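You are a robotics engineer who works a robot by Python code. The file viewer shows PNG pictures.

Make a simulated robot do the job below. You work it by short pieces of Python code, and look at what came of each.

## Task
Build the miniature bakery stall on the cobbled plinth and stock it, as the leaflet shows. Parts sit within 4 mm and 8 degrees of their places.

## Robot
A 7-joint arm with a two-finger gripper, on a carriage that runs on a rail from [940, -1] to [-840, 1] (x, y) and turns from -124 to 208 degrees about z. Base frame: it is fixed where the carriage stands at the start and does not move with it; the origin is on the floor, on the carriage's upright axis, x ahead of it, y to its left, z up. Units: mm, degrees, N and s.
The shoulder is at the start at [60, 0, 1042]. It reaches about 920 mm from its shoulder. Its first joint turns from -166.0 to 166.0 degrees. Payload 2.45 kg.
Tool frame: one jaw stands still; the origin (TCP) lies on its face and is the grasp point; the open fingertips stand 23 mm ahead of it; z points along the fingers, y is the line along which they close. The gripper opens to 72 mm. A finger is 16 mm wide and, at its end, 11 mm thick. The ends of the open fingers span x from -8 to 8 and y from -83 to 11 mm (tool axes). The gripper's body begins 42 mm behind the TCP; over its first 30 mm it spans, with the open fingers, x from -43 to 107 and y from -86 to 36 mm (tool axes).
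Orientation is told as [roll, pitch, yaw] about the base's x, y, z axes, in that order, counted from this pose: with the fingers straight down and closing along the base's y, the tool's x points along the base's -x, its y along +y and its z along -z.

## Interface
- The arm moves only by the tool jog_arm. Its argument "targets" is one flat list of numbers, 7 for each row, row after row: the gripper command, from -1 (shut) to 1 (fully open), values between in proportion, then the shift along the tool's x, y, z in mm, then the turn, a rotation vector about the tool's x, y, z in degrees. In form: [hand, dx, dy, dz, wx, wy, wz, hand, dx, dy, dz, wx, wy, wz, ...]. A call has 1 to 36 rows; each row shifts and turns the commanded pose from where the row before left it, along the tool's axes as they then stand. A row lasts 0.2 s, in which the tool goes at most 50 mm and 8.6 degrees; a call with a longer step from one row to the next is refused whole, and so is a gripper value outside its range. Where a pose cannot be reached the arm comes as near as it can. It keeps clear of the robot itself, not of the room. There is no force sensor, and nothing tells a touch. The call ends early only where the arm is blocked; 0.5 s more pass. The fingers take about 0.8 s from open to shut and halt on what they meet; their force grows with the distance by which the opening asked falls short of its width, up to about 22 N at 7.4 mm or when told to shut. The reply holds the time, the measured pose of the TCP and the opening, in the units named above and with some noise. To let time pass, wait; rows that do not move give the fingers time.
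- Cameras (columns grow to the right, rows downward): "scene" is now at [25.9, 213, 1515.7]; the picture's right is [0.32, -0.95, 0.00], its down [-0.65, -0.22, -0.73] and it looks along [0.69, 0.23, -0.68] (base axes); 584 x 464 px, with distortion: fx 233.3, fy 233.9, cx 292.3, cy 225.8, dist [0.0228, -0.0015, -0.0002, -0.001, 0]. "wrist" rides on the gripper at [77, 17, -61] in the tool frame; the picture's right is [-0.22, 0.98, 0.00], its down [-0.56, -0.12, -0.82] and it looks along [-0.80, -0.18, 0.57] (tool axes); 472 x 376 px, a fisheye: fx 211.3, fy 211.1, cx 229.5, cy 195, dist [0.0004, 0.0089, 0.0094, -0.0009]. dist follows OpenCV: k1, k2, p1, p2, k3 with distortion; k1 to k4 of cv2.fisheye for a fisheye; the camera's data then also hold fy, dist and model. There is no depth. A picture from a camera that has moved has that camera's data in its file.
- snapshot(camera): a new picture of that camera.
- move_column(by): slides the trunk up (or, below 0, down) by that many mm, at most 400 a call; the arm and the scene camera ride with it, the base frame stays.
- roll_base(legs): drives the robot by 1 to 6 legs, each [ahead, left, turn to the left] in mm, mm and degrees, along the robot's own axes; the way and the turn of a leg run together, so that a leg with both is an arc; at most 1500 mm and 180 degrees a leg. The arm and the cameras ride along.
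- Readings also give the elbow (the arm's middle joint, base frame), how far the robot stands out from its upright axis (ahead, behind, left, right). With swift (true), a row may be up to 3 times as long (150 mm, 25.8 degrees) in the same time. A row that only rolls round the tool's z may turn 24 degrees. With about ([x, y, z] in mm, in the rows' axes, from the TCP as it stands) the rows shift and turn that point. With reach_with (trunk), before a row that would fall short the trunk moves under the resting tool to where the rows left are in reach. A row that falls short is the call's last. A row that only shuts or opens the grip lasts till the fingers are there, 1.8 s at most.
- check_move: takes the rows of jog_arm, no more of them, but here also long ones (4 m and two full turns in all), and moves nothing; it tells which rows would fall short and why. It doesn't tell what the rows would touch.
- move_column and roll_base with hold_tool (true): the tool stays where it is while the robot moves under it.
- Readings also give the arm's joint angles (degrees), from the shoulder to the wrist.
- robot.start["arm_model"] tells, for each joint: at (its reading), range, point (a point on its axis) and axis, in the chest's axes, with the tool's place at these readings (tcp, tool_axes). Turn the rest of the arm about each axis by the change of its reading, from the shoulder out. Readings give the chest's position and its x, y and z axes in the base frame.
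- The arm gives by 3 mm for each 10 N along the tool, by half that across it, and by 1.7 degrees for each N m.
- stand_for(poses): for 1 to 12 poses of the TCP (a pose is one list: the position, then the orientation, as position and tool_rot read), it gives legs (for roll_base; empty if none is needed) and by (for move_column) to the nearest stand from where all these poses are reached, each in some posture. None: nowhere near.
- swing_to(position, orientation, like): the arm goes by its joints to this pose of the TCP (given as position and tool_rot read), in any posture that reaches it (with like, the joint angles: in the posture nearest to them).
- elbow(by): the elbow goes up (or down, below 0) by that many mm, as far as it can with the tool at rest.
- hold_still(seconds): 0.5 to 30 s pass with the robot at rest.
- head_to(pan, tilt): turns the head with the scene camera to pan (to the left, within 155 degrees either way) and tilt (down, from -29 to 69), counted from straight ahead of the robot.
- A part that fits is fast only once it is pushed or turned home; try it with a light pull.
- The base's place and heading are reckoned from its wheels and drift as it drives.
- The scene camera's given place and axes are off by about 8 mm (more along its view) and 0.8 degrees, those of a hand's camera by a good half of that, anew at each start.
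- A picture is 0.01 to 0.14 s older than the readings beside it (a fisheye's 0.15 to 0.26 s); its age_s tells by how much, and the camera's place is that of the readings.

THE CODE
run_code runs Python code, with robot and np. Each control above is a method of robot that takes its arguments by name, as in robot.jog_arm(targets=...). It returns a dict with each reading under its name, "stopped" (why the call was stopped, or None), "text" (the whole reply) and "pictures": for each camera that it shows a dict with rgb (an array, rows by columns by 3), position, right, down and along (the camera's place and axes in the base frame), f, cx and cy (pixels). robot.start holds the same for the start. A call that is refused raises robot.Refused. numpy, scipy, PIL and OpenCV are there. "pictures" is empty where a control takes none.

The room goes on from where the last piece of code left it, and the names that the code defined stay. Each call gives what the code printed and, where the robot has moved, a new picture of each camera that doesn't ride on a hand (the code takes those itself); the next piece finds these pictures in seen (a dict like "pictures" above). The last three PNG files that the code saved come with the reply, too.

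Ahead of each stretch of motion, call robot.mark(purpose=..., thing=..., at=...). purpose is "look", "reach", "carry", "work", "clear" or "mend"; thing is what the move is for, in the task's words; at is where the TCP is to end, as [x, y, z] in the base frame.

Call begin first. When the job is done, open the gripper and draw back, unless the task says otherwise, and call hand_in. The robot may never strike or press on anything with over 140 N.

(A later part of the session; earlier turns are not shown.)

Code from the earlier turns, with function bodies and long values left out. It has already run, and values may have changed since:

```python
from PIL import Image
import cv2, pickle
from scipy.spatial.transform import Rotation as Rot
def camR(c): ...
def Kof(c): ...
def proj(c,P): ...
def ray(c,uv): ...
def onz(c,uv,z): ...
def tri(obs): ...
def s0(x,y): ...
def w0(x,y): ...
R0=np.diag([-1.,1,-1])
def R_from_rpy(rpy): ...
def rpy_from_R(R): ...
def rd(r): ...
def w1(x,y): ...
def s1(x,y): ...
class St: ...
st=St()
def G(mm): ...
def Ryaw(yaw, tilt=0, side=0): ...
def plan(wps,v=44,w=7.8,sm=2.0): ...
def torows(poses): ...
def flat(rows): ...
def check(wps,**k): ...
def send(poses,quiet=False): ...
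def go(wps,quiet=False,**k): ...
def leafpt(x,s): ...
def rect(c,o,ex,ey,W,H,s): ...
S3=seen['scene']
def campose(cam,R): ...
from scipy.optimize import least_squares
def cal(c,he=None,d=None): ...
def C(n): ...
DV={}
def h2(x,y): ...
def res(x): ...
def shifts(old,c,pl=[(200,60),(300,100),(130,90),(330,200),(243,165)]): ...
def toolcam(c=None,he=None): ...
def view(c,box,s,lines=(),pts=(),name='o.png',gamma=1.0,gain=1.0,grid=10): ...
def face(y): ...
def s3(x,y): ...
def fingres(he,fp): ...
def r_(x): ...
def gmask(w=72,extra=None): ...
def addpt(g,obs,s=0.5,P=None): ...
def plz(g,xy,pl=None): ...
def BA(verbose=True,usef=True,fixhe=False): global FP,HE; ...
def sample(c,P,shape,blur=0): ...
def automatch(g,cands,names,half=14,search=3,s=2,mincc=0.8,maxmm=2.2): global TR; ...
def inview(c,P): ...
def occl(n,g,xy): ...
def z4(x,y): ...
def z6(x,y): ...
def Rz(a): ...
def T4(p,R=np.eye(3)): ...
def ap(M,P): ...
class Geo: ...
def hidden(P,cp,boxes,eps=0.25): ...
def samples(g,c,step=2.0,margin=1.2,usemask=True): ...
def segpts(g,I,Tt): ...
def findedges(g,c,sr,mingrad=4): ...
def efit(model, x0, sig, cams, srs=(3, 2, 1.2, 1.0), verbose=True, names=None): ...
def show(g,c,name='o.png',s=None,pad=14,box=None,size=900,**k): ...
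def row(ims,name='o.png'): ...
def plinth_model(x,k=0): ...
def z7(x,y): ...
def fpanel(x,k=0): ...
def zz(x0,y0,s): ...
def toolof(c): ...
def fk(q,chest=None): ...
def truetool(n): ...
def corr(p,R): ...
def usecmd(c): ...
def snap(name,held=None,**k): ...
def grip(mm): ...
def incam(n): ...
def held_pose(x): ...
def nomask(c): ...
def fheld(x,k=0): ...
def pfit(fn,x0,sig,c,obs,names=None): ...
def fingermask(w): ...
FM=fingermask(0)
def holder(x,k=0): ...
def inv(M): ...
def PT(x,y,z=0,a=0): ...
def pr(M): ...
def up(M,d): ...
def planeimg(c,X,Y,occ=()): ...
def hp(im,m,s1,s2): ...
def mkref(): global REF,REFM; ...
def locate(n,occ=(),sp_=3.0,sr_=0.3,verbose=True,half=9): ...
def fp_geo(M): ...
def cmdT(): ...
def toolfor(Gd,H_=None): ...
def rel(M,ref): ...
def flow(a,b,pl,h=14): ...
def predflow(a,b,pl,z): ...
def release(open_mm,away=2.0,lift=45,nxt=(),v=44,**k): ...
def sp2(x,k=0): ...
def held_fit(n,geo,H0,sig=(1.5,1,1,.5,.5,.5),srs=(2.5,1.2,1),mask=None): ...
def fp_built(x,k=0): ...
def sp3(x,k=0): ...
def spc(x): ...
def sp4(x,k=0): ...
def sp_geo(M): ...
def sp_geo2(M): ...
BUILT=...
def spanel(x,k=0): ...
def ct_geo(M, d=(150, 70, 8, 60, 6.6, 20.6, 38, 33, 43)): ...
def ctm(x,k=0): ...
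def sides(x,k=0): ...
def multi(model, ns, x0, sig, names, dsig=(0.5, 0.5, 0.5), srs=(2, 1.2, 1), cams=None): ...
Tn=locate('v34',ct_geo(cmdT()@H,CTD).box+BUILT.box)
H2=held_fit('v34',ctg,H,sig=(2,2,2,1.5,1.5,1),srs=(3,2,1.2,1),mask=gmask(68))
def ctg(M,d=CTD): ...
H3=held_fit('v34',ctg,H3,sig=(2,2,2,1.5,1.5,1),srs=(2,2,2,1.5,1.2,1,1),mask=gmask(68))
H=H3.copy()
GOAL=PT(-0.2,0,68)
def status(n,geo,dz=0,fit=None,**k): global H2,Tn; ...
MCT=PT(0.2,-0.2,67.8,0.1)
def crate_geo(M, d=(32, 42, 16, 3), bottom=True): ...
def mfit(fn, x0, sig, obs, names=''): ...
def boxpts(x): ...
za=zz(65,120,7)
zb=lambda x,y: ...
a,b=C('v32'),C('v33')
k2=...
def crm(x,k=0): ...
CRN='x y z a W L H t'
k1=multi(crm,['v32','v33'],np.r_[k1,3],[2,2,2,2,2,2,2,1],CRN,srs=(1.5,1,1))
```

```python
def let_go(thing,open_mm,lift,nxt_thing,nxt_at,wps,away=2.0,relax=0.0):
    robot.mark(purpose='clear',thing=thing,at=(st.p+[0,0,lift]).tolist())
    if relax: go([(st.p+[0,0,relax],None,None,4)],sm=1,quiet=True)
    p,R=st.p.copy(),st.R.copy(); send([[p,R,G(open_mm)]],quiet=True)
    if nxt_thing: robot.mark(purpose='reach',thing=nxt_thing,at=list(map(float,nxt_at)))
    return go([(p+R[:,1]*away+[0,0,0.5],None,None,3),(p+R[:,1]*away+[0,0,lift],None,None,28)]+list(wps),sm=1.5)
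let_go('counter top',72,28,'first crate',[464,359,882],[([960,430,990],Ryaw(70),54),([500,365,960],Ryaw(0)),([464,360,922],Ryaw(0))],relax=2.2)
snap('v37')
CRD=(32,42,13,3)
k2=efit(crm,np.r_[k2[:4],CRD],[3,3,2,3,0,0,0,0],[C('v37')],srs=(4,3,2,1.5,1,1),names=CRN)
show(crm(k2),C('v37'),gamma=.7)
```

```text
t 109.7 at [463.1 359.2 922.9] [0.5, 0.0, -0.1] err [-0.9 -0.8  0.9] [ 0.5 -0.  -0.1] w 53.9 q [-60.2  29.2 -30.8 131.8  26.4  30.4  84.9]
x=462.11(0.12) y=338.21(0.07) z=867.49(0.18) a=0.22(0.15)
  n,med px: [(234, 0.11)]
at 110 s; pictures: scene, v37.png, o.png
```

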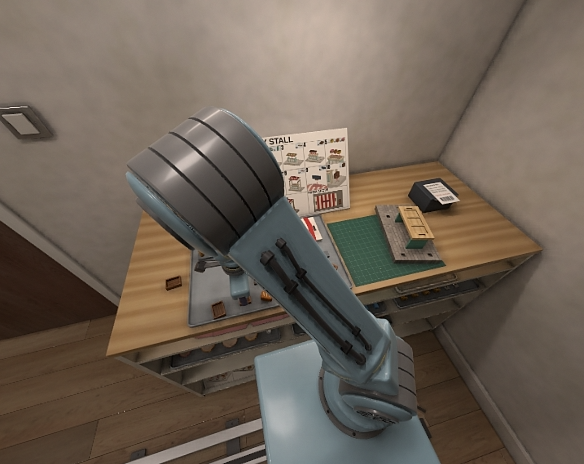

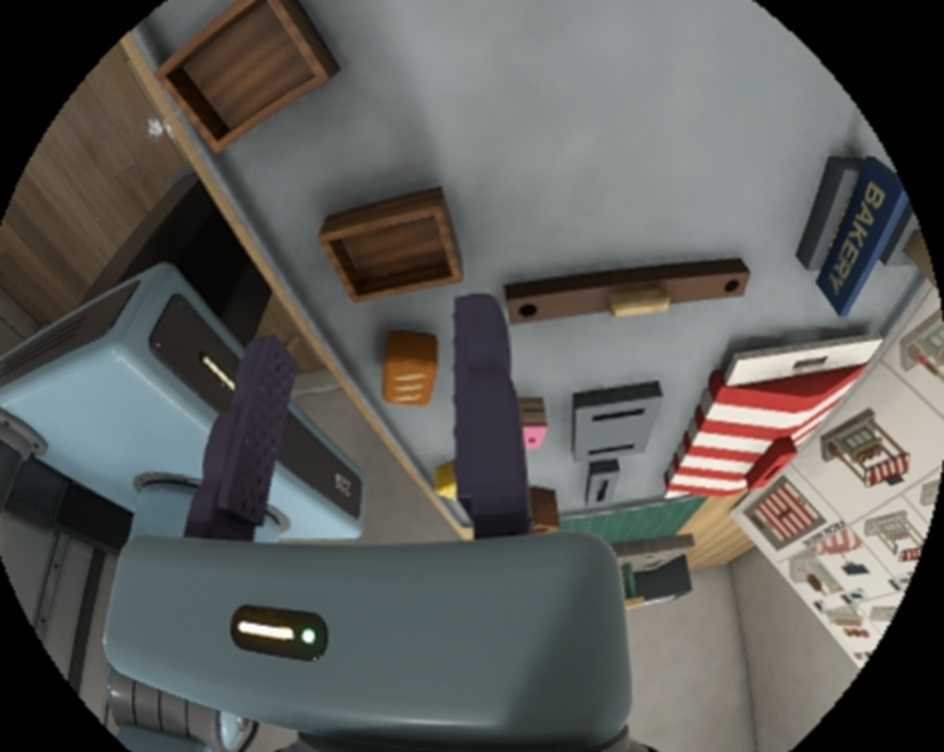

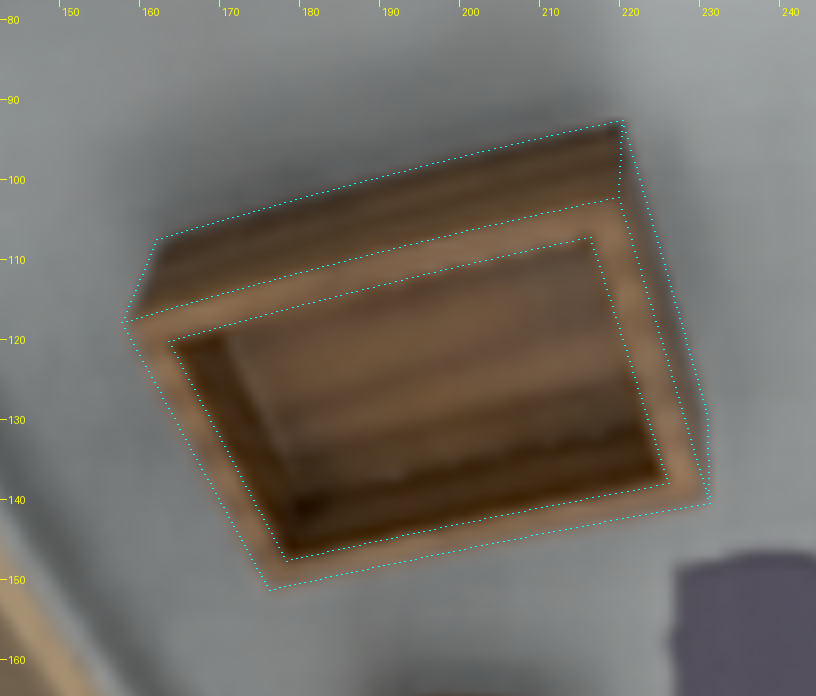

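```python
k2=efit(crm,np.r_[463,338,866,0,CRD],[3,3,0.3,3,.5,.5,1,.3],[C('v37')],srs=(2,1.5,1,1),names=CRN)
k1b=efit(crm,np.r_[387,318,866,10,CRD],[3,3,0.3,3,.5,.5,1,.3],[C('v37')],srs=(4,3,2,1.5,1,1),names=CRN)
FY=0.55
def box_grasp(k,half,ztip,yaw,gap=0.8):
    R=Ryaw(yaw); p=np.array([k[0],k[1],ztip+23.])+R[:,1]*(half+gap-FY); return p,R
p,R=box_grasp(k2,21,859.2,k2[3]); print(p)
go([(p+[0,0,14]+R[:,1]*0.6,R),(p,R,None,12)],sm=1.5)
grip(0)
H=T4([0,FY-21,p[2]-866],R0); OFF=T4([0,0,0.3])
def on_counter(X,z,Y=0,a=0): return MCT@T4([X,Y,z],Rz(a))
GOAL=on_counter(37,9)
robot.mark(purpose='carry',thing='first crate',at=toolfor(GOAL)[:3,3].tolist())
go([(p+[0,0,25],None,None,25),([500,375,975],Ryaw(5)),pr(toolfor(GOAL@T4([0,55,35]))),(*pr(toolfor(up(GOAL,20))),None,25),(*pr(toolfor(up(GOAL,8))),None,10)],sm=1.5)
snap('v38')
```

```text
x=463.09(0.21) y=337.73(0.11) z=866.10(0.29) a=0.20(0.15) W=32.36(0.13) L=42.42(0.14) H=13.27(0.17) t=3.00(0.06)
  n,med px: [(233, 0.11)]
x=387.53(0.03) y=317.45(0.15) z=866.05(0.29) a=9.85(0.13) W=32.06(0.12) L=42.28(0.13) H=13.39(0.23) t=2.82(0.05)
  n,med px: [(227, 0.1)]
[463.02 358.98 882.2 ]
t 111.2 at [464.  357.1 887.6] [-0.2, 0.2, 0.0] err [ 0.98 -1.88  5.4 ] [-0.2  0.2 -0.2] w 53.7 q [-54.6  33.6 -24.1 132.5  34.   24.4  80.8]
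t 112.2 at [463.3 358.8 884.8] [0.2, 0.1, 0.1] err [ 0.28 -0.18  2.6 ] [ 0.2  0.1 -0.1] w 41.0 q [-54.3  33.7 -23.6 132.7  34.8  23.3  80.6]
t 116.5 at [1039.   470.2  972.1] [0.4, -0.1, 76.2] err [ 0.6  -2.23 -0.16] [ 0.19  0.36 -0.15] w 41.0 q [ 30.4  38.6 -17.7  94.3  -0.7  58.  -54.7]
at 117 s; pictures: scene, v38.png
```

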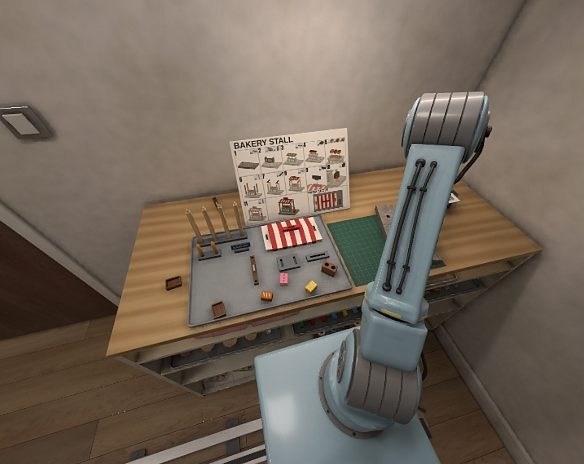

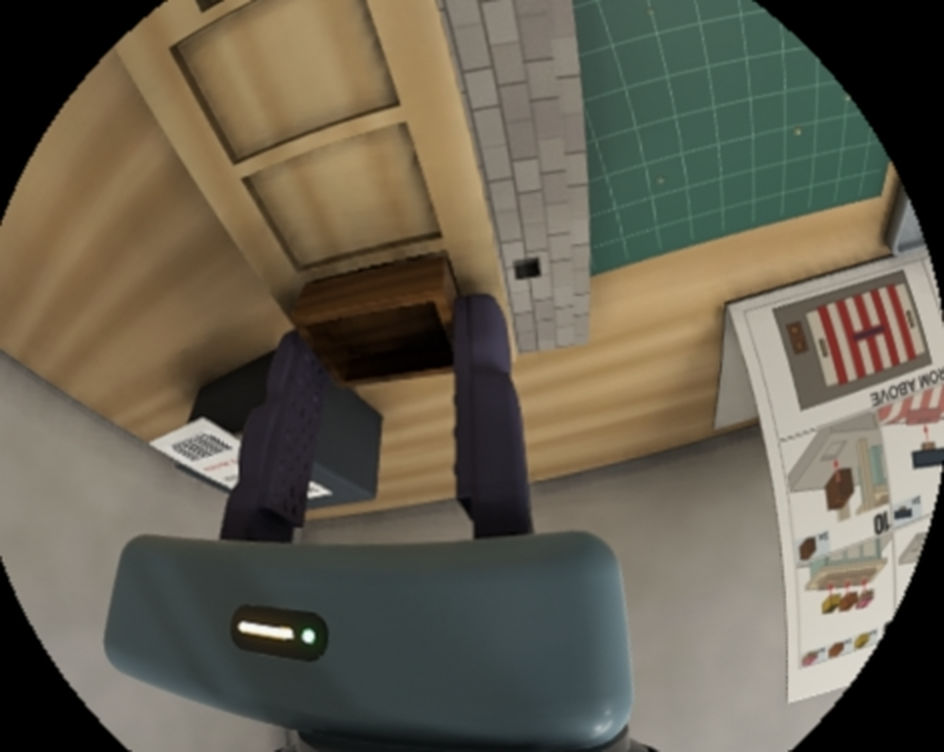

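```python
def dT(x): return T4(x[:3],Rot.from_rotvec(x[3:6],degrees=True).as_matrix())
def ref_fit(n,geo,M0,occ,sig=(1.5,1.5,1.5,.2,.2,.3),srs=(2.5,2,1.5,1,1)):
    # true tool pose, given that the fixed thing geo stands at M0
    def mod(x,k):
        g=geo(M0@dT(x)); g.box+=occ; return g
    x=efit(mod,np.zeros(6),sig,[C(n)],srs=srs,names='dx dy dz rx ry rz'); tp,tR=truetool(n)
    return M0@inv(M0@dT(x))@T4(tp,tR),mod(x,0)
def crate_held(n,H0,w=42):
    ci=incam(n); ci['mask']=gmask(w-2)|False
    ci['mask']=FM&gmask2(w)
    f=lambda x:T4(H0[:3,3]+x[:3],Rot.from_rotvec(x[3:6],degrees=True).as_matrix()@H0[:3,:3])
    x=efit(lambda x,k:crate_geo(f(x),(32+x[6],42+x[6],13+x[6]+x[7],3+x[6]/2)),np.r_[np.zeros(6),.2,0],[2,.12,2,.5,1,.3,.3,.3],[ci],srs=(3,2,1.5,1,1),names='dx dy dz rx ry rz infl dH'); return f(x)
def gmask2(w):
    tc=toolcam(); m=np.full((376,472),255,np.uint8)
    B=np.array([[x,y,z] for x in (-8.3,8.3) for y in (-w+1.0,-w-15) for z in (23.5,0,-45)]); cv2.fillConvexPoly(m,cv2.convexHull(np.round(proj(tc,B)).astype(np.int32)),0); return m>0
def crate_step(n,others=()):
    global H,Tn,OFF
    H=crate_held(n,H)
    occ=crate_geo(cmdT()@H).box+list(others)
    Tn,g=ref_fit(n,ctg,MCT,occ); print('H',H[:3,3],'crate bottom vs goal',rel(Tn@H@T4([0,0,-13]),GOAL@T4([0,0,-13])))
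    OFF=inv(Tn)@cmdT(); h=crate_geo(cmdT()@H); g.seg+=h.seg
    show(g,C(n),size=1100,gamma=0.6)
crate_step('v38')
T_=locate('v38',crate_geo(cmdT()@H).box+BUILT.box); print(rel(T_@H,GOAL)); del DV['v38']
```

```text
dx=1.62(0.37) dy=-0.04(0.11) dz=-0.81(0.35) rx=-0.56(0.26) ry=0.10(0.31) rz=0.02(0.22) infl=0.19(0.13) dH=0.03(0.24)
  n,med px: [(182, 0.17)]
dx=0.14(0.03) dy=-0.20(0.03) dz=0.29(0.07) rx=-0.26(0.11) ry=-0.28(0.07) rz=0.18(0.05)
  n,med px: [(432, 0.12)]
H [  1.62 -20.49  15.39] crate bottom vs goal [-1.76  0.16  8.05  0.82  0.38 -0.2 ]
v38 located with 55 med px 0.03 tool-cmd [-0.15 -0.28  0.06] [ 0.14  0.01 -0.1 ] sd [0.75 0.38 0.54]
[-1.93  0.06  8.55  0.6  -0.04 -0.12]
at 117 s; pictures: o.png
```

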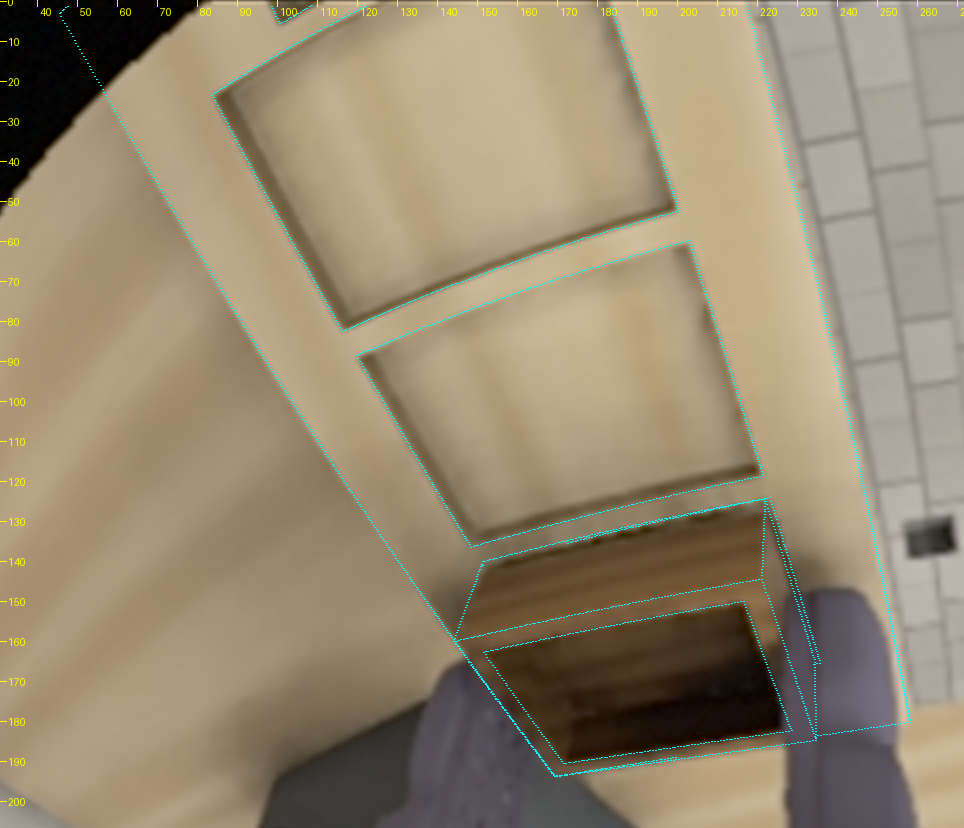

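```python
H=H@T4([0.3,0,-0.3]); H[:3,:3]=Rot.from_euler('x',-0.3,degrees=True).as_matrix()@R0
go([(*pr(toolfor(up(GOAL,6))),None,3),(*pr(toolfor(up(GOAL,1.8))),None,3)],sm=1)
snap('v39',save=False); crate_step('v39'); print('tool-cmd',Tn[:3,3]-st.p)
```

```text
t 118.0 at [1039.5  471.5  967.7] [-0.4, -0.3, 76.6] err [ 0.99 -2.17  1.58] [0.06 0.15 0.07] w 41.0 q [ 30.1  38.9 -17.7  94.8  -0.3  56.2 -54.2]
dx=-0.09(0.26) dy=-0.06(0.10) dz=-0.02(0.25) rx=-0.29(0.24) ry=-0.02(0.25) rz=-0.02(0.19) infl=-0.25(0.13) dH=-0.43(0.20)
  n,med px: [(188, 0.15)]
dx=0.26(0.03) dy=-0.10(0.03) dz=-0.72(0.07) rx=-0.27(0.11) ry=-0.11(0.08) rz=0.13(0.05)
  n,med px: [(437, 0.12)]
H [  1.23 -20.55  15.67] crate bottom vs goal [-0.05 -0.04  2.94  0.29 -0.19  0.08]
tool-cmd [ 0.07 -0.19  0.75]
at 119 s; pictures: scene, o.png
```

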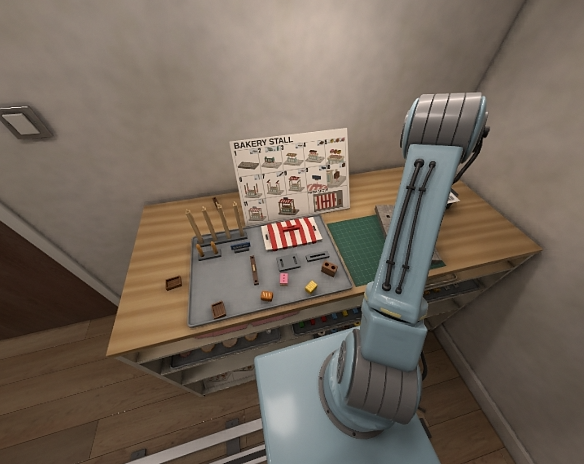

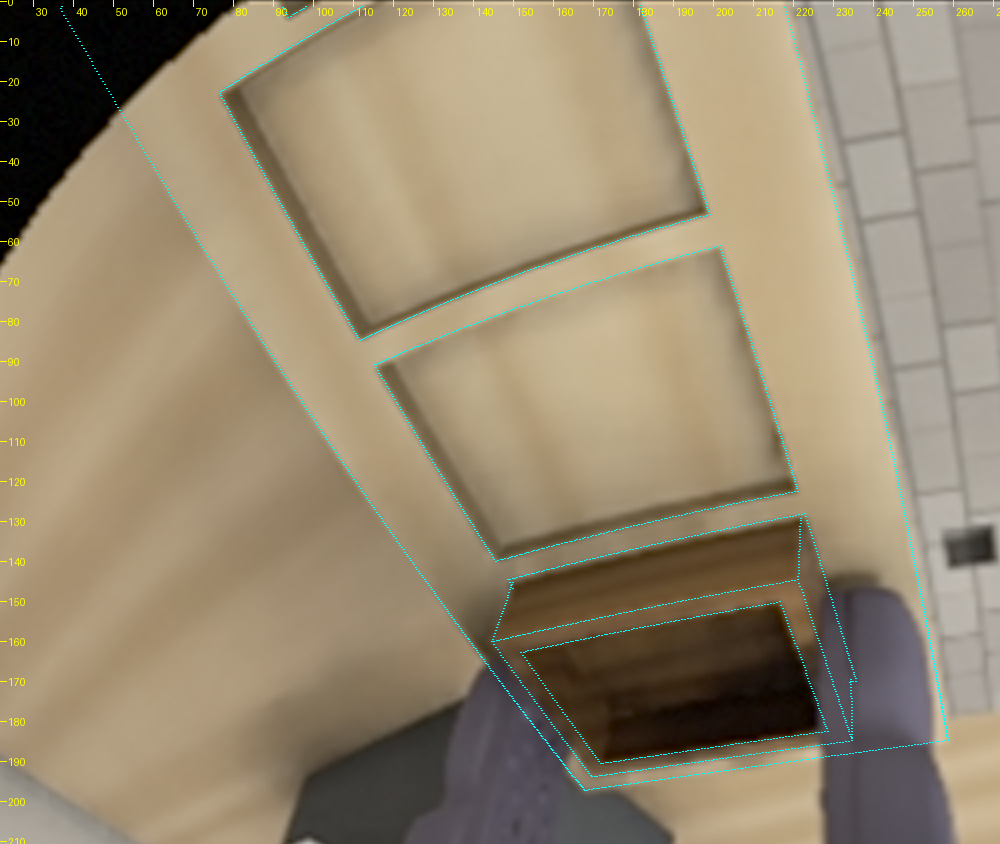

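```python
ci=incam('v35'); ci['mask']=gmask(68)
def recb(x,k=0):
    g=Geo()
    for X in (-37,0,37):
        g.addpoly(H3,[[X+16.65,-21,-x[0]],[X+16.65,18,-x[0]]],close=False); g.addpoly(H3,[[X+16,-21.65,-x[0]],[X-10,-21.65,-x[0]]],close=False)
    return g
xr=efit(recb,[3],[2],[ci],srs=(1.5,1,1)); show(recb(xr),ci,size=800)
```

```text
0=3.70(0.04)
  n,med px: [(119, 0.11)]
at 119 s; pictures: o.png
```

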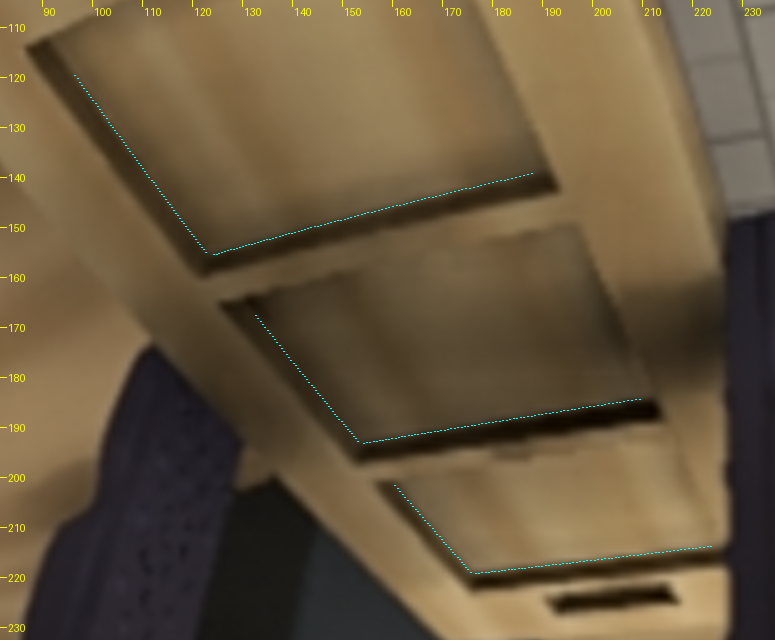

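```python
go([(st.p+[0,0,-3.0],None,None,3)],sm=1)
snap('v40',save=False); crate_step('v40'); print('tool-cmd',Tn[:3,3]-st.p)
```

```text
t 119.2 at [1039.   471.4  965. ] [-0.6, -0.4, 76.4] err [ 0.49 -2.27  1.88] [ 0.11 -0.06 -0.14] w 41.0 q [ 29.9  39.2 -17.8  94.7  -0.3  55.8 -53.9]
dx=0.11(0.27) dy=-0.01(0.10) dz=0.01(0.26) rx=-0.45(0.23) ry=-0.18(0.24) rz=-0.07(0.20) infl=0.09(0.12) dH=0.03(0.28)
  n,med px: [(162, 0.16)]
dx=3.04(0.04) dy=0.11(0.03) dz=-1.57(0.07) rx=0.28(0.11) ry=-0.38(0.10) rz=0.24(0.06)
  n,med px: [(376, 0.13)]
H [  1.34 -20.56  15.68] crate bottom vs goal [-2.93 -0.25  0.62  0.2  -0.1   0.04]
tool-cmd [-0.52 -2.74  1.24]
at 120 s; pictures: scene, o.png
```

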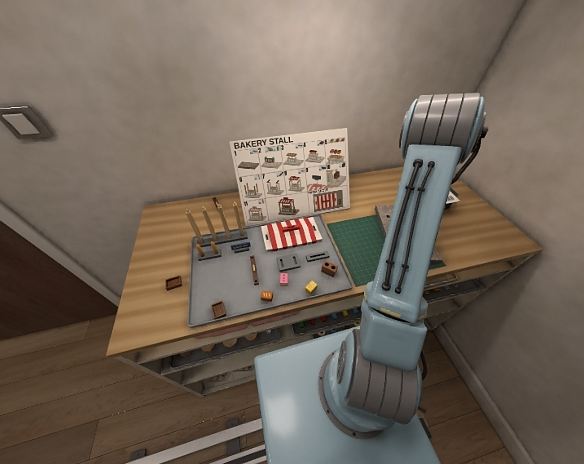

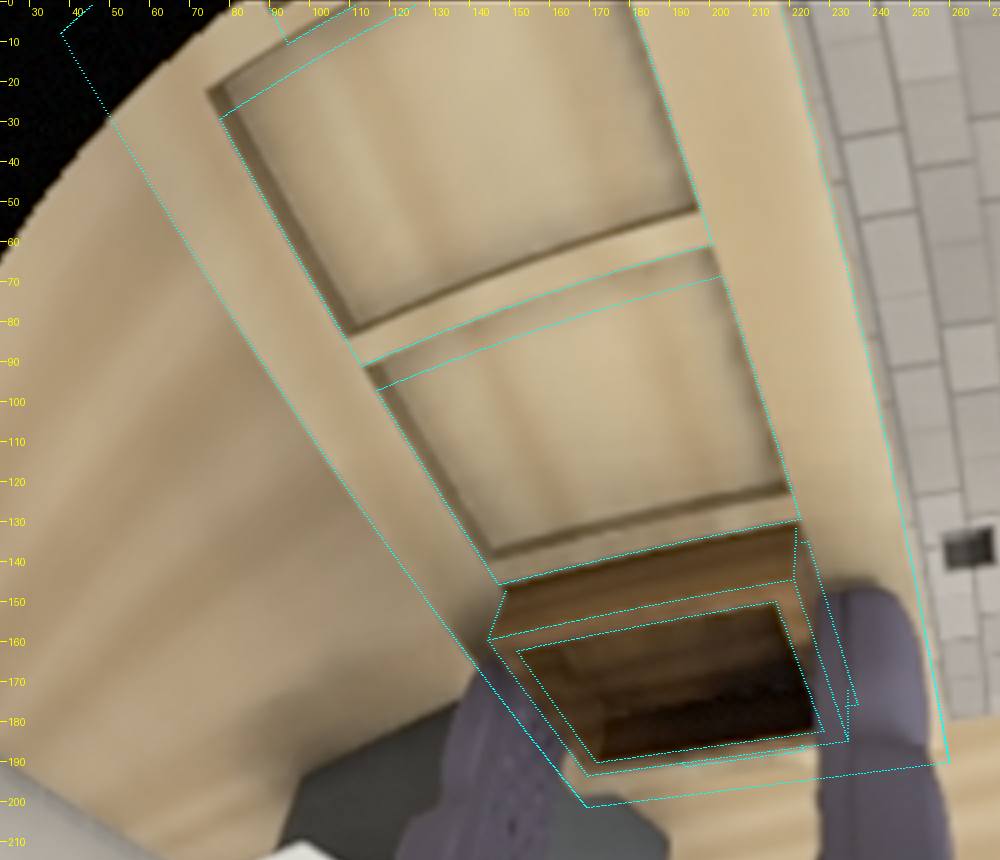

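```python
import itertools
def coarse(g,c,rng=(3,3,3),step=0.5,axes=np.eye(3),top=1):
    I,Tt=samples(g,c,step=2.5); P=segpts(g,I,Tt); uv=proj(c,P); t=proj(c,segpts(g,I,Tt+1e-3))-uv; t/=np.linalg.norm(t,axis=1)[:,None]; n=np.c_[-t[:,1],t[:,0]]
    im=cv2.GaussianBlur(np.sqrt(c['rgb'].astype(np.float32))*16,(0,0),0.6); gx=cv2.Sobel(im,-1,1,0,ksize=1)/2; gy=cv2.Sobel(im,-1,0,1,ksize=1)/2
    D=np.array(list(itertools.product(*[np.arange(-r,r+1e-6,step) for r in rng])))@axes.T
    Q=proj(c,(P[None]+D[:,None]).reshape(-1,3)).astype(np.float32).reshape(len(D),-1,2)
    a=cv2.remap(gx,Q[...,0],Q[...,1],cv2.INTER_LINEAR); b=cv2.remap(gy,Q[...,0],Q[...,1],cv2.INTER_LINEAR)
    s=np.sqrt(np.linalg.norm(a*n[None,:,:1]+b*n[None,:,1:],axis=2)).mean(1)
    return D[s.argmax()]
def ref_fit(n,geo,M0,occ,sig=(1.5,1.5,1.5,.2,.2,.3),srs=(1.5,1,1),rng=(2,2,4)):
    def mod(x,k):
        g=geo(M0@dT(x)); g.box+=occ; return g
    d=M0[:3,:3].T@coarse(mod(np.zeros(6),0),C(n),rng,axes=M0[:3,:3])
    x=efit(mod,np.r_[d,0,0,0],sig,[C(n)],srs=srs,names='dx dy dz rx ry rz'); tp,tR=truetool(n)
    return M0@inv(M0@dT(x))@T4(tp,tR),mod(x,0)
crate_step('v40'); print('tool-cmd',Tn[:3,3]-st.p)
```

```text
dx=-0.03(0.28) dy=-0.00(0.10) dz=0.03(0.27) rx=-0.17(0.22) ry=-0.08(0.26) rz=-0.05(0.20) infl=0.09(0.12) dH=0.03(0.28)
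  n,med px: [(162, 0.17)]
dx=-0.68(0.04) dy=-0.03(0.03) dz=-1.96(0.08) rx=0.03(0.11) ry=-0.09(0.09) rz=0.12(0.05)
  n,med px: [(441, 0.12)]
H [  1.31 -20.56  15.72] crate bottom vs goal [ 0.86  0.01  1.14  0.61 -0.47  0.22]
tool-cmd [0.22 0.73 1.89]
at 120 s; pictures: o.png
```

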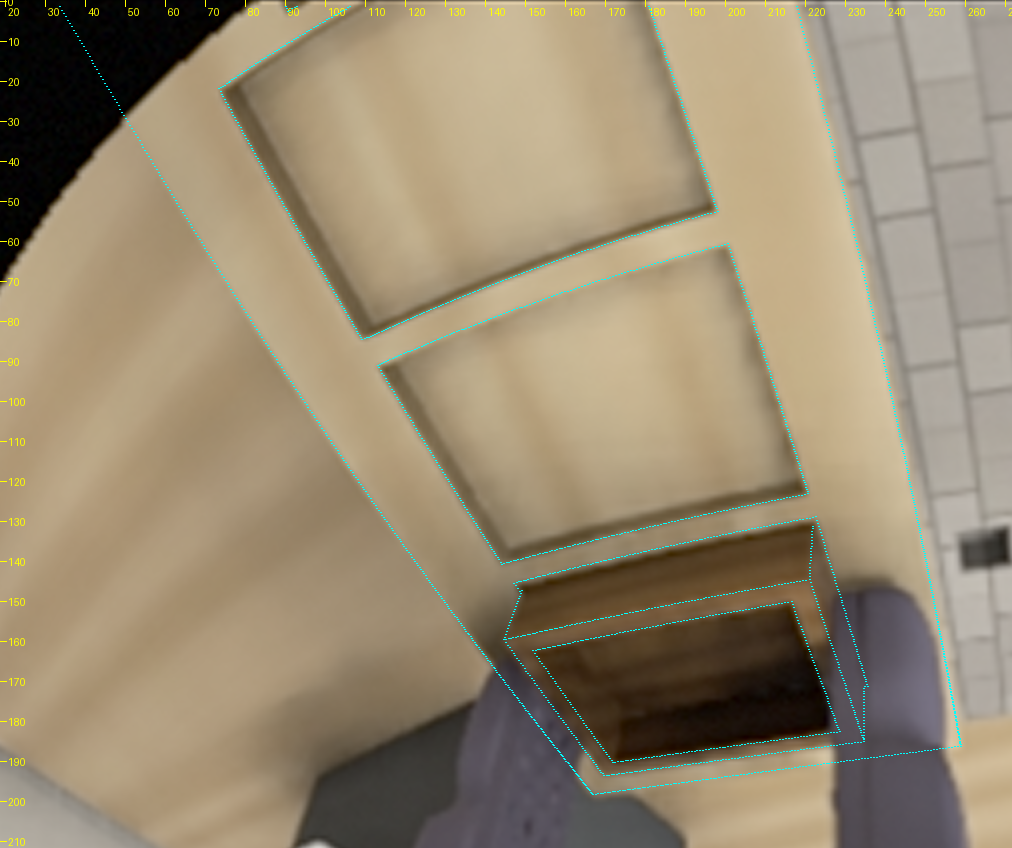

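```python
ims=[]
for z in (853,857,861):
    ims.append(np.vstack([rect(C(n),[330,310,z],[1,0,0],[0,-1,0],110,40,5) for n in ('v37','v32','v33')]))
Image.fromarray(np.hstack(ims)).save('a.png')
```

```text
at 120 s; pictures: a.png
```

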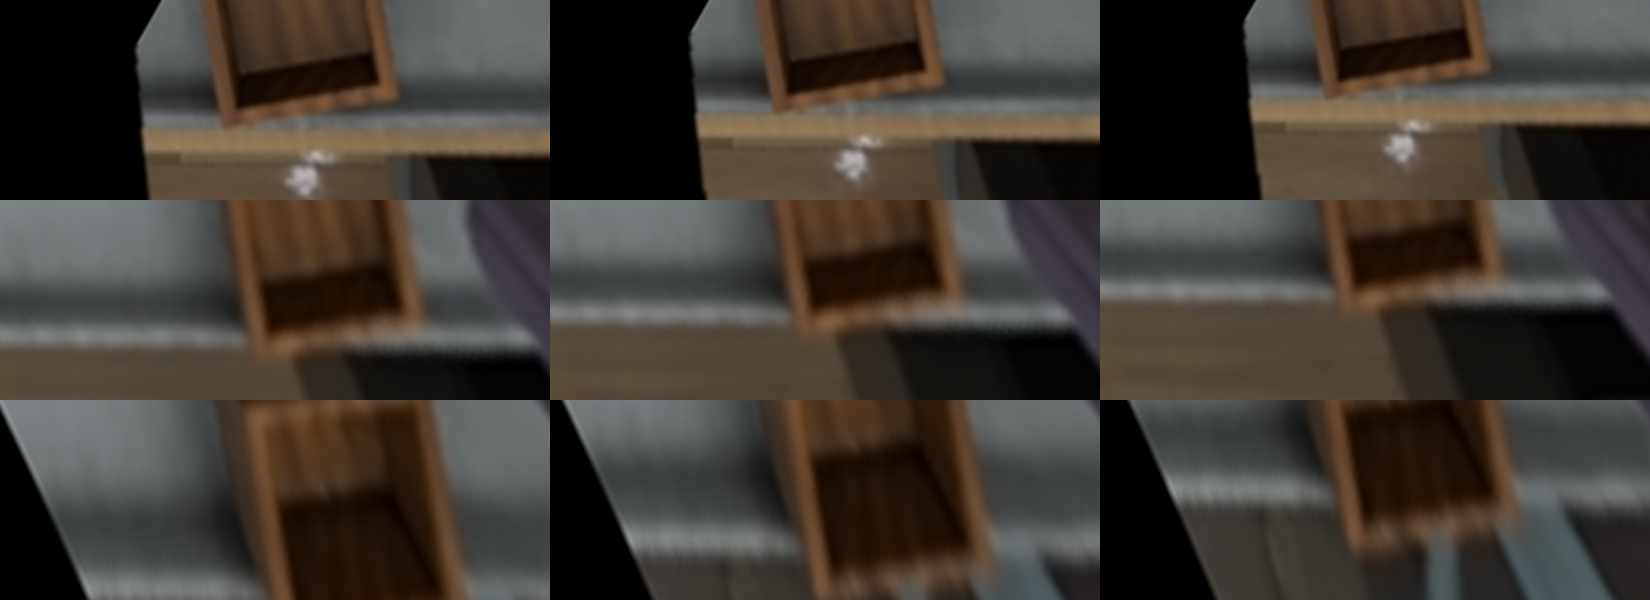

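```python
BUILT.addbox(on_counter(37,10),[-16,-21,-13],[16,21,0])
p,R=box_grasp(k1b,16,859.2,k1b[3]+90); print(p)
let_go('first crate',52,28,'second crate',p,[([960,440,995],Ryaw(80),44),(p+[40,10,85],R),(p+[0,0,40]+R[:,1]*1.5,R)],relax=1.8)
snap('v41',save=False)
def pre_fit(n,model,k,sig,names,rng=(4,4,0),srs=(1.5,1,1)):
    k=np.array(k,float); k[:3]+=coarse(model(k),C(n),rng); k=efit(model,k,sig,[C(n)],srs=srs,names=names); return k
k1c=pre_fit('v41',crm,np.r_[k1b[:4],32.2,42.2,13.2,3],[3,3,0.3,3,.3,.3,.3,.1],CRN)
show(crm(k1c),C('v41'),gamma=.7,size=700)
```

```text
[371.52 314.68 882.2 ]
t 125.2 at [371.7 313.5 924.7] [0.2, -0.2, 99.7] err [ 1.65 -0.92  2.5 ] [ 0.16  0.23 -0.15] w 44.0 q [-52.7  28.3  -3.7 126.   -3.4  29.4  29.6]
x=386.44(0.07) y=318.31(0.21) z=865.93(0.28) a=10.32(0.20) W=31.99(0.13) L=42.02(0.14) H=13.21(0.24) t=3.02(0.06)
  n,med px: [(183, 0.11)]
at 126 s; pictures: scene, o.png
```

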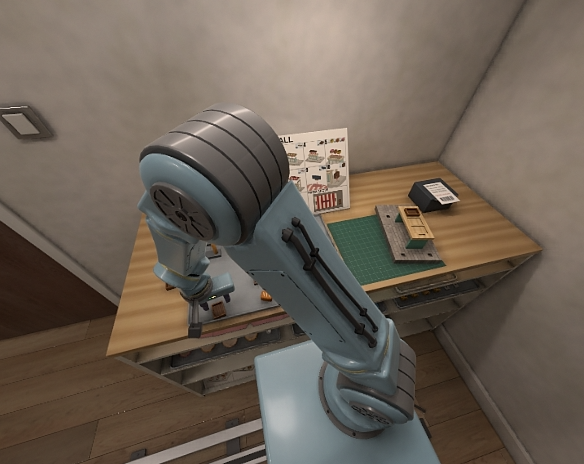

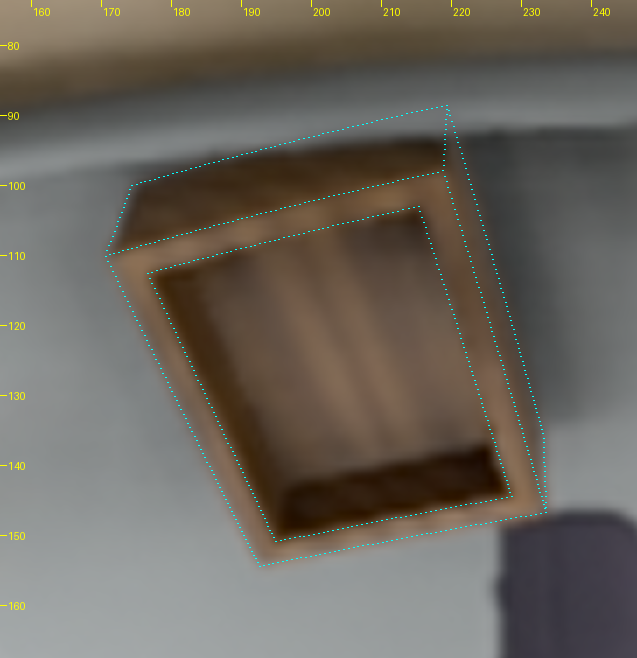

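```python
p,R=box_grasp(k1c,16,859.2,k1c[3]+90)
go([(p+[0,0,14]+R[:,1]*0.6,R),(p,R,None,12)],sm=1.5)
grip(0)
H=T4([0.6,FY-16,15.9],R0@Rz(-90)); OFF=T4([0,0,0.3])
GOAL=on_counter(-37,10,a=180); print(rpy_from_R(toolfor(GOAL)[:3,:3]))
robot.mark(purpose='carry',thing='second crate',at=toolfor(GOAL)[:3,3].tolist())
go([(p+[0,0,25],None,None,25),([430,340,975],Ryaw(92)),pr(toolfor(on_counter(-37,45,55,180))),(*pr(toolfor(up(GOAL,20))),None,25),(*pr(toolfor(up(GOAL,6))),None,10)],sm=1.5)
snap('v42',save=False)
def crate_held(n,H0,w=42):
    ci=incam(n); ci['mask']=FM&gmask2(w); H0=H0.copy(); H0[1,3]=FY-w/2
    H0[:3,3]+=coarse(crate_geo(H0),ci,(2.5,0,2))
    f=lambda x:T4(H0[:3,3]+x[:3],Rot.from_rotvec(x[3:6],degrees=True).as_matrix()@H0[:3,:3])
    x=efit(lambda x,k:crate_geo(f(x),(32+x[6],42+x[6],13+x[6]+x[7],3+x[6]/2)),np.r_[np.zeros(6),.1,0],[2,.12,2,.3,.7,.3,.2,.2],[ci],srs=(1.5,1,1),names='dx dy dz rx ry rz infl dH'); return f(x)
def crate_step(n,w):
    global H,Tn,OFF
    H=crate_held(n,H,w)
    occ=crate_geo(cmdT()@H).box+BUILT.box[6:]
    Tn,g=ref_fit(n,ctg,MCT,occ); print('H',H[:3,3],'crate bottom vs goal',rel(Tn@H@T4([0,0,-13]),GOAL@T4([0,0,-13])),'tool-cmd',Tn[:3,3]-st.p)
    OFF=inv(Tn)@cmdT(); h=crate_geo(cmdT()@H); g.seg+=h.seg
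    show(g,C(n),size=1100,gamma=0.6)
print(len(BUILT.box)); crate_step('v42',32)
```

```text
t 126.8 at [370.5 314.4 884.3] [0.4, -0.4, 100.3] err [ 0.05 -1.    2.1 ] [ 0.32  0.47 -0.02] w 44.0 q [-51.7  33.8  -2.7 126.7  -1.   22.2  30.4]
t 127.6 at [370.7 314.6 884.2] [0.4, -0.4, 100.3] err [ 0.25 -0.8   2.  ] [ 0.32  0.47 -0.02] w 30.6 q [-51.7  33.8  -2.7 126.8  -1.   22.2  30.4]
[  0.     0.   -13.65]
t 132.3 at [1046.   409.8  971.8] [0.0, 0.2, -13.7] err [ 0.96 -0.77  0.84] [ 0.05  0.19 -0.05] w 30.6 q [ 21.8  38.  -36.6 103.3  14.5  56.8  16.8]
7
dx=-0.14(0.27) dy=0.00(0.10) dz=0.06(0.26) rx=0.02(0.24) ry=0.08(0.23) rz=-0.17(0.19) infl=0.13(0.13) dH=0.02(0.19)
  n,med px: [(155, 0.16)]
dx=-0.48(0.04) dy=0.12(0.05) dz=0.64(0.07) rx=-0.21(0.07) ry=-0.06(0.07) rz=0.11(0.05)
  n,med px: [(452, 0.12)]
H [  0.46 -15.45  14.96] crate bottom vs goal [-0.48  0.18  6.03 -0.28 -0.08  0.06] tool-cmd [ 0.3   0.45 -0.62]
at 133 s; pictures: scene, o.png
```

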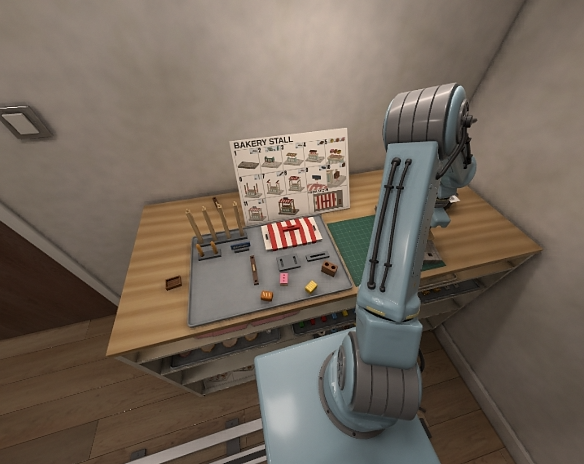

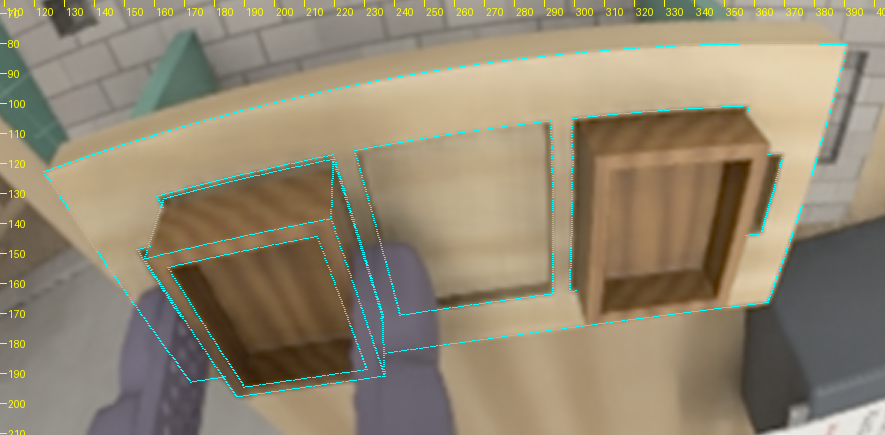

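```python
H[:3,:3]=R0@Rz(-90)
go([(*pr(toolfor(up(GOAL,4.8))),None,2),(*pr(toolfor(up(GOAL,-0.8))),None,2.5)],sm=1)
snap('v43',save=False); crate_step('v43',32)
```

```text
t 133.9 at [1044.5  409.1  967.5] [0.0, 0.0, -13.7] err [-0.1  -1.04  3.36] [-0.01  0.21 -0.16] w 31.3 q [ 21.7  38.3 -36.5 103.8  15.   55.9  16.9]
dx=0.70(0.39) dy=-0.02(0.11) dz=-0.79(0.34) rx=0.03(0.27) ry=0.03(0.66) rz=-0.07(0.24) infl=0.10(0.16) dH=-0.01(0.20)
  n,med px: [(106, 0.27)]
dx=0.11(0.04) dy=0.65(0.08) dz=-1.82(0.10) rx=-0.21(0.11) ry=0.08(0.09) rz=0.18(0.06)
  n,med px: [(423, 0.15)]
H [ -0.84 -15.47  15.18] crate bottom vs goal [ 0.62  1.75  1.36 -0.04  0.11  0.  ] tool-cmd [ 0.62 -0.3   1.79]
at 134 s; pictures: scene, o.png
```

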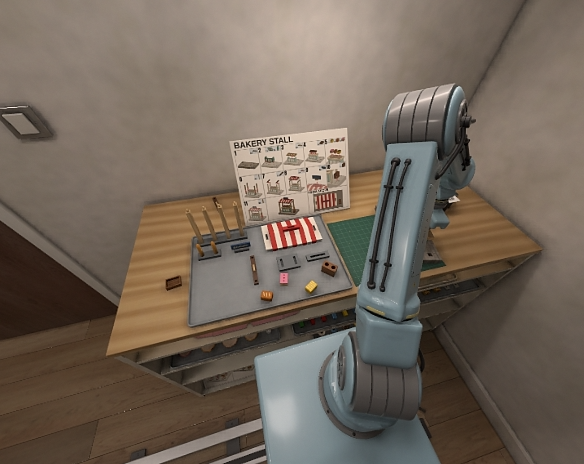

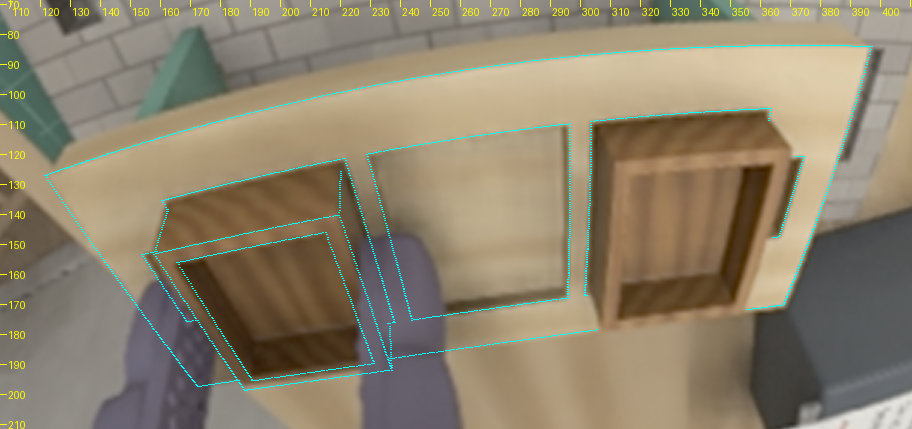

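```python
row([view(C('v42'),(145,108,245,208),9,name=None,gamma=0.6),view(C('v43'),(145,108,245,208),9,name=None,gamma=0.6)])
```

```text
at 134 s; pictures: o.png
```

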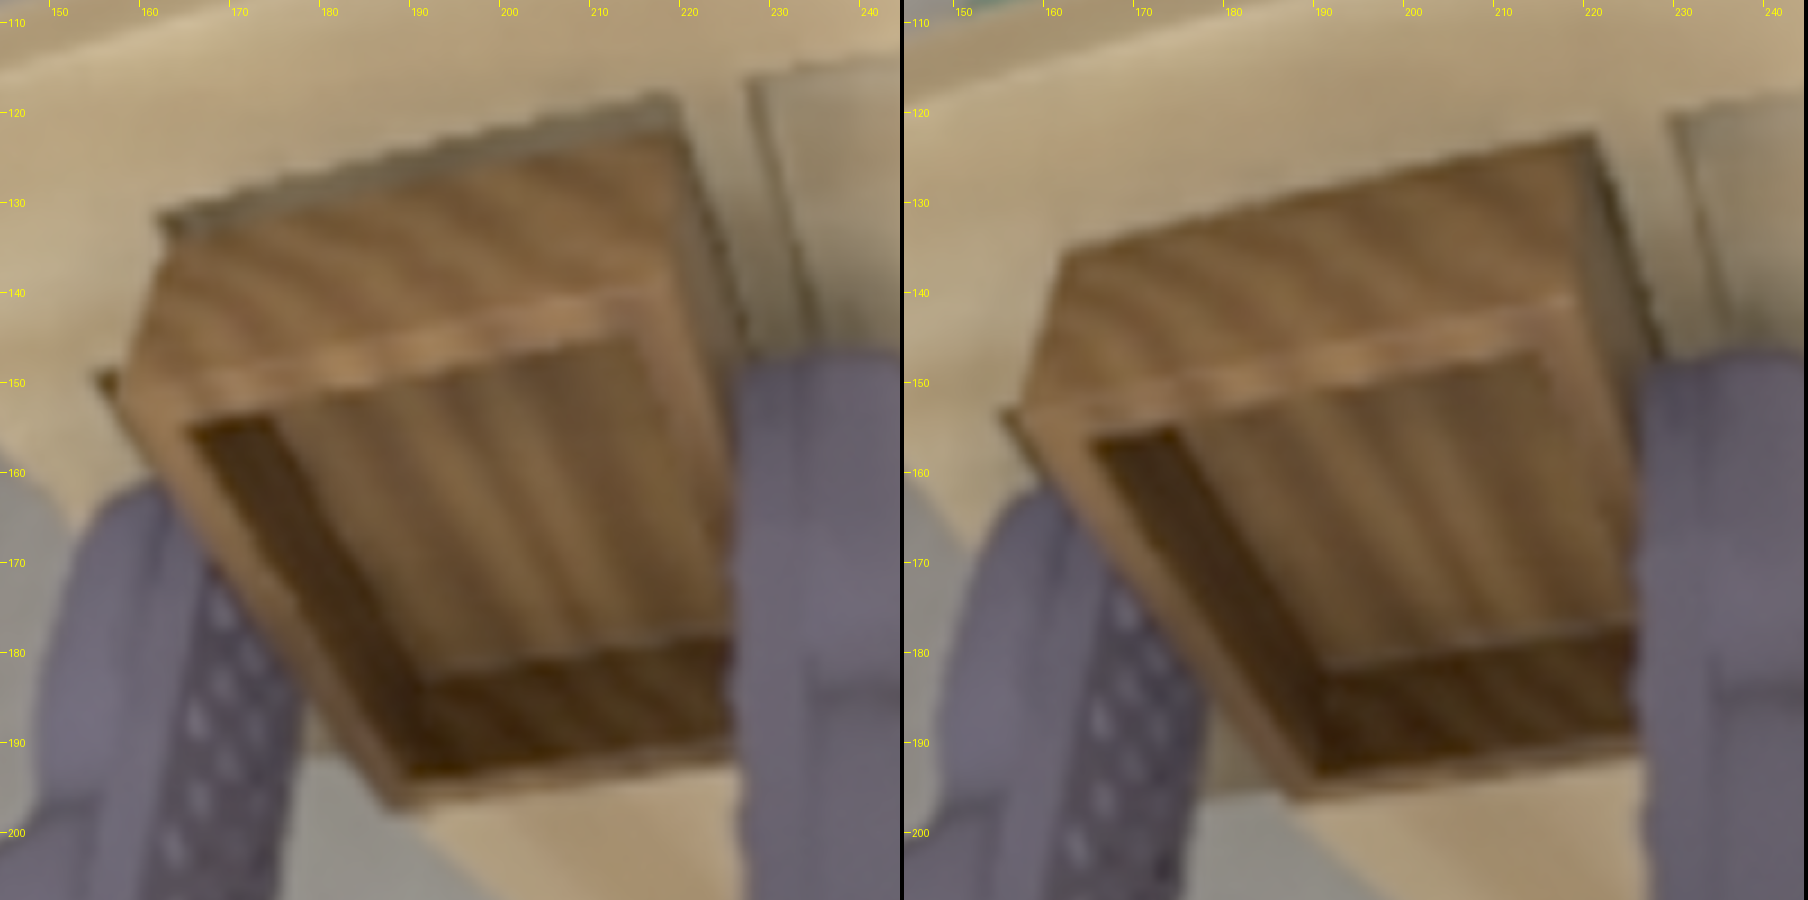

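```python
c=dict(C('v43')); 
Mc=cmdT()@inv(Tn)@MCT   # counter top as this (commanded) view sees it
def cr2(x,k=0):
    g=crate_geo(Mc@dT(x[:6]),(32+x[6],42+x[6],13,3+x[6]/2),bottom=False); g.addbox(Mc,[-72,-34,-10],[72,34,0],edges=False); return g
xa=efit(cr2,[37,0,10,0,0,0,0],[1,1,2,1,1,1,.3],[c],srs=(2,1.5,1,1),names='X Y Z rx ry rz infl')
z_=lambda x,y:zz(145,108,9)(x-904,y); ci=incam('v43')
def cp(x):
    M=T4(x[:3],Rot.from_rotvec(x[3:6],degrees=True).as_matrix()@R0)
    return ap(M,[[-21,-16,0],[-21,16,0],[21,-16,0],[-18,-13,0],[18,-13,0],[18,-13,-x[6]],[-18,13,0]])
for n,zf,pts in (('v42',zz(145,108,9),[(118,393),(672,270),(388,813),(186,428),(403,779),(418,681),(636,330)]),('v43',z_,[(1020,409),(1579,290),(1291,806),(1088,440),(1311,779),(1325,672),(1543,348)])):
    x=pfit(cp,[0,-15.4,15,0,0,0,10],[3,.15,3,1,3,.5,.5],incam(n),[zf(*p) for p in pts])
M=T4(x[:3],Rot.from_rotvec(x[3:6],degrees=True).as_matrix()@R0)@T4([0,0,0],Rz(-90))
print('held rim in counter frame',rel(Tn@M@T4([0,0,0],Rz(180)),MCT))
c['mask']=FM&gmask2(32)
xb=efit(cr2,rel(Tn@M@T4([0,0,0],Rz(180)),MCT).tolist()+[0],[.7,1,2,2,1,1,.1],[c],srs=(1.2,1,1),names='X Y Z rx ry rz infl')
g=cr2(xa); g.seg+=cr2(xb).seg; g.box+=cr2(xb).box; g.seg+=ctg(Mc).seg
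show(g,c,box=(145,100,380,210),s=7,gamma=.6)
```

```text
X=37.46(0.14) Y=-0.68(0.26) Z=9.68(0.25) rx=-0.39(0.19) ry=-0.20(0.24) rz=0.25(0.14) infl=-0.09(0.10)
  n,med px: [(205, 0.11)]
[  0.05 -15.45  15.59   0.86  -0.23   0.27   9.33] res [-0.22  0.36  0.31  0.43 -0.35 -0.01 -0.03 -0.66  0.65  0.48  0.2  -0.34 -0.31 -0.31]
[ -0.13 -15.4   15.18   0.34   1.88   0.37   9.54] res [-0.14  0.24  0.23  0.39 -0.06  0.24  0.12 -0.44  0.38  0.13 -0.01 -0.24 -0.45 -0.33]
held rim in counter frame [-37.58  -1.06  11.36   1.89   0.19  -0.44]
X=-37.82(0.18) Y=-1.22(0.32) Z=11.33(0.32) rx=2.04(0.21) ry=0.03(0.39) rz=-0.17(0.25) infl=0.01(0.09)
  n,med px: [(132, 0.14)]
at 134 s; pictures: o.png
```

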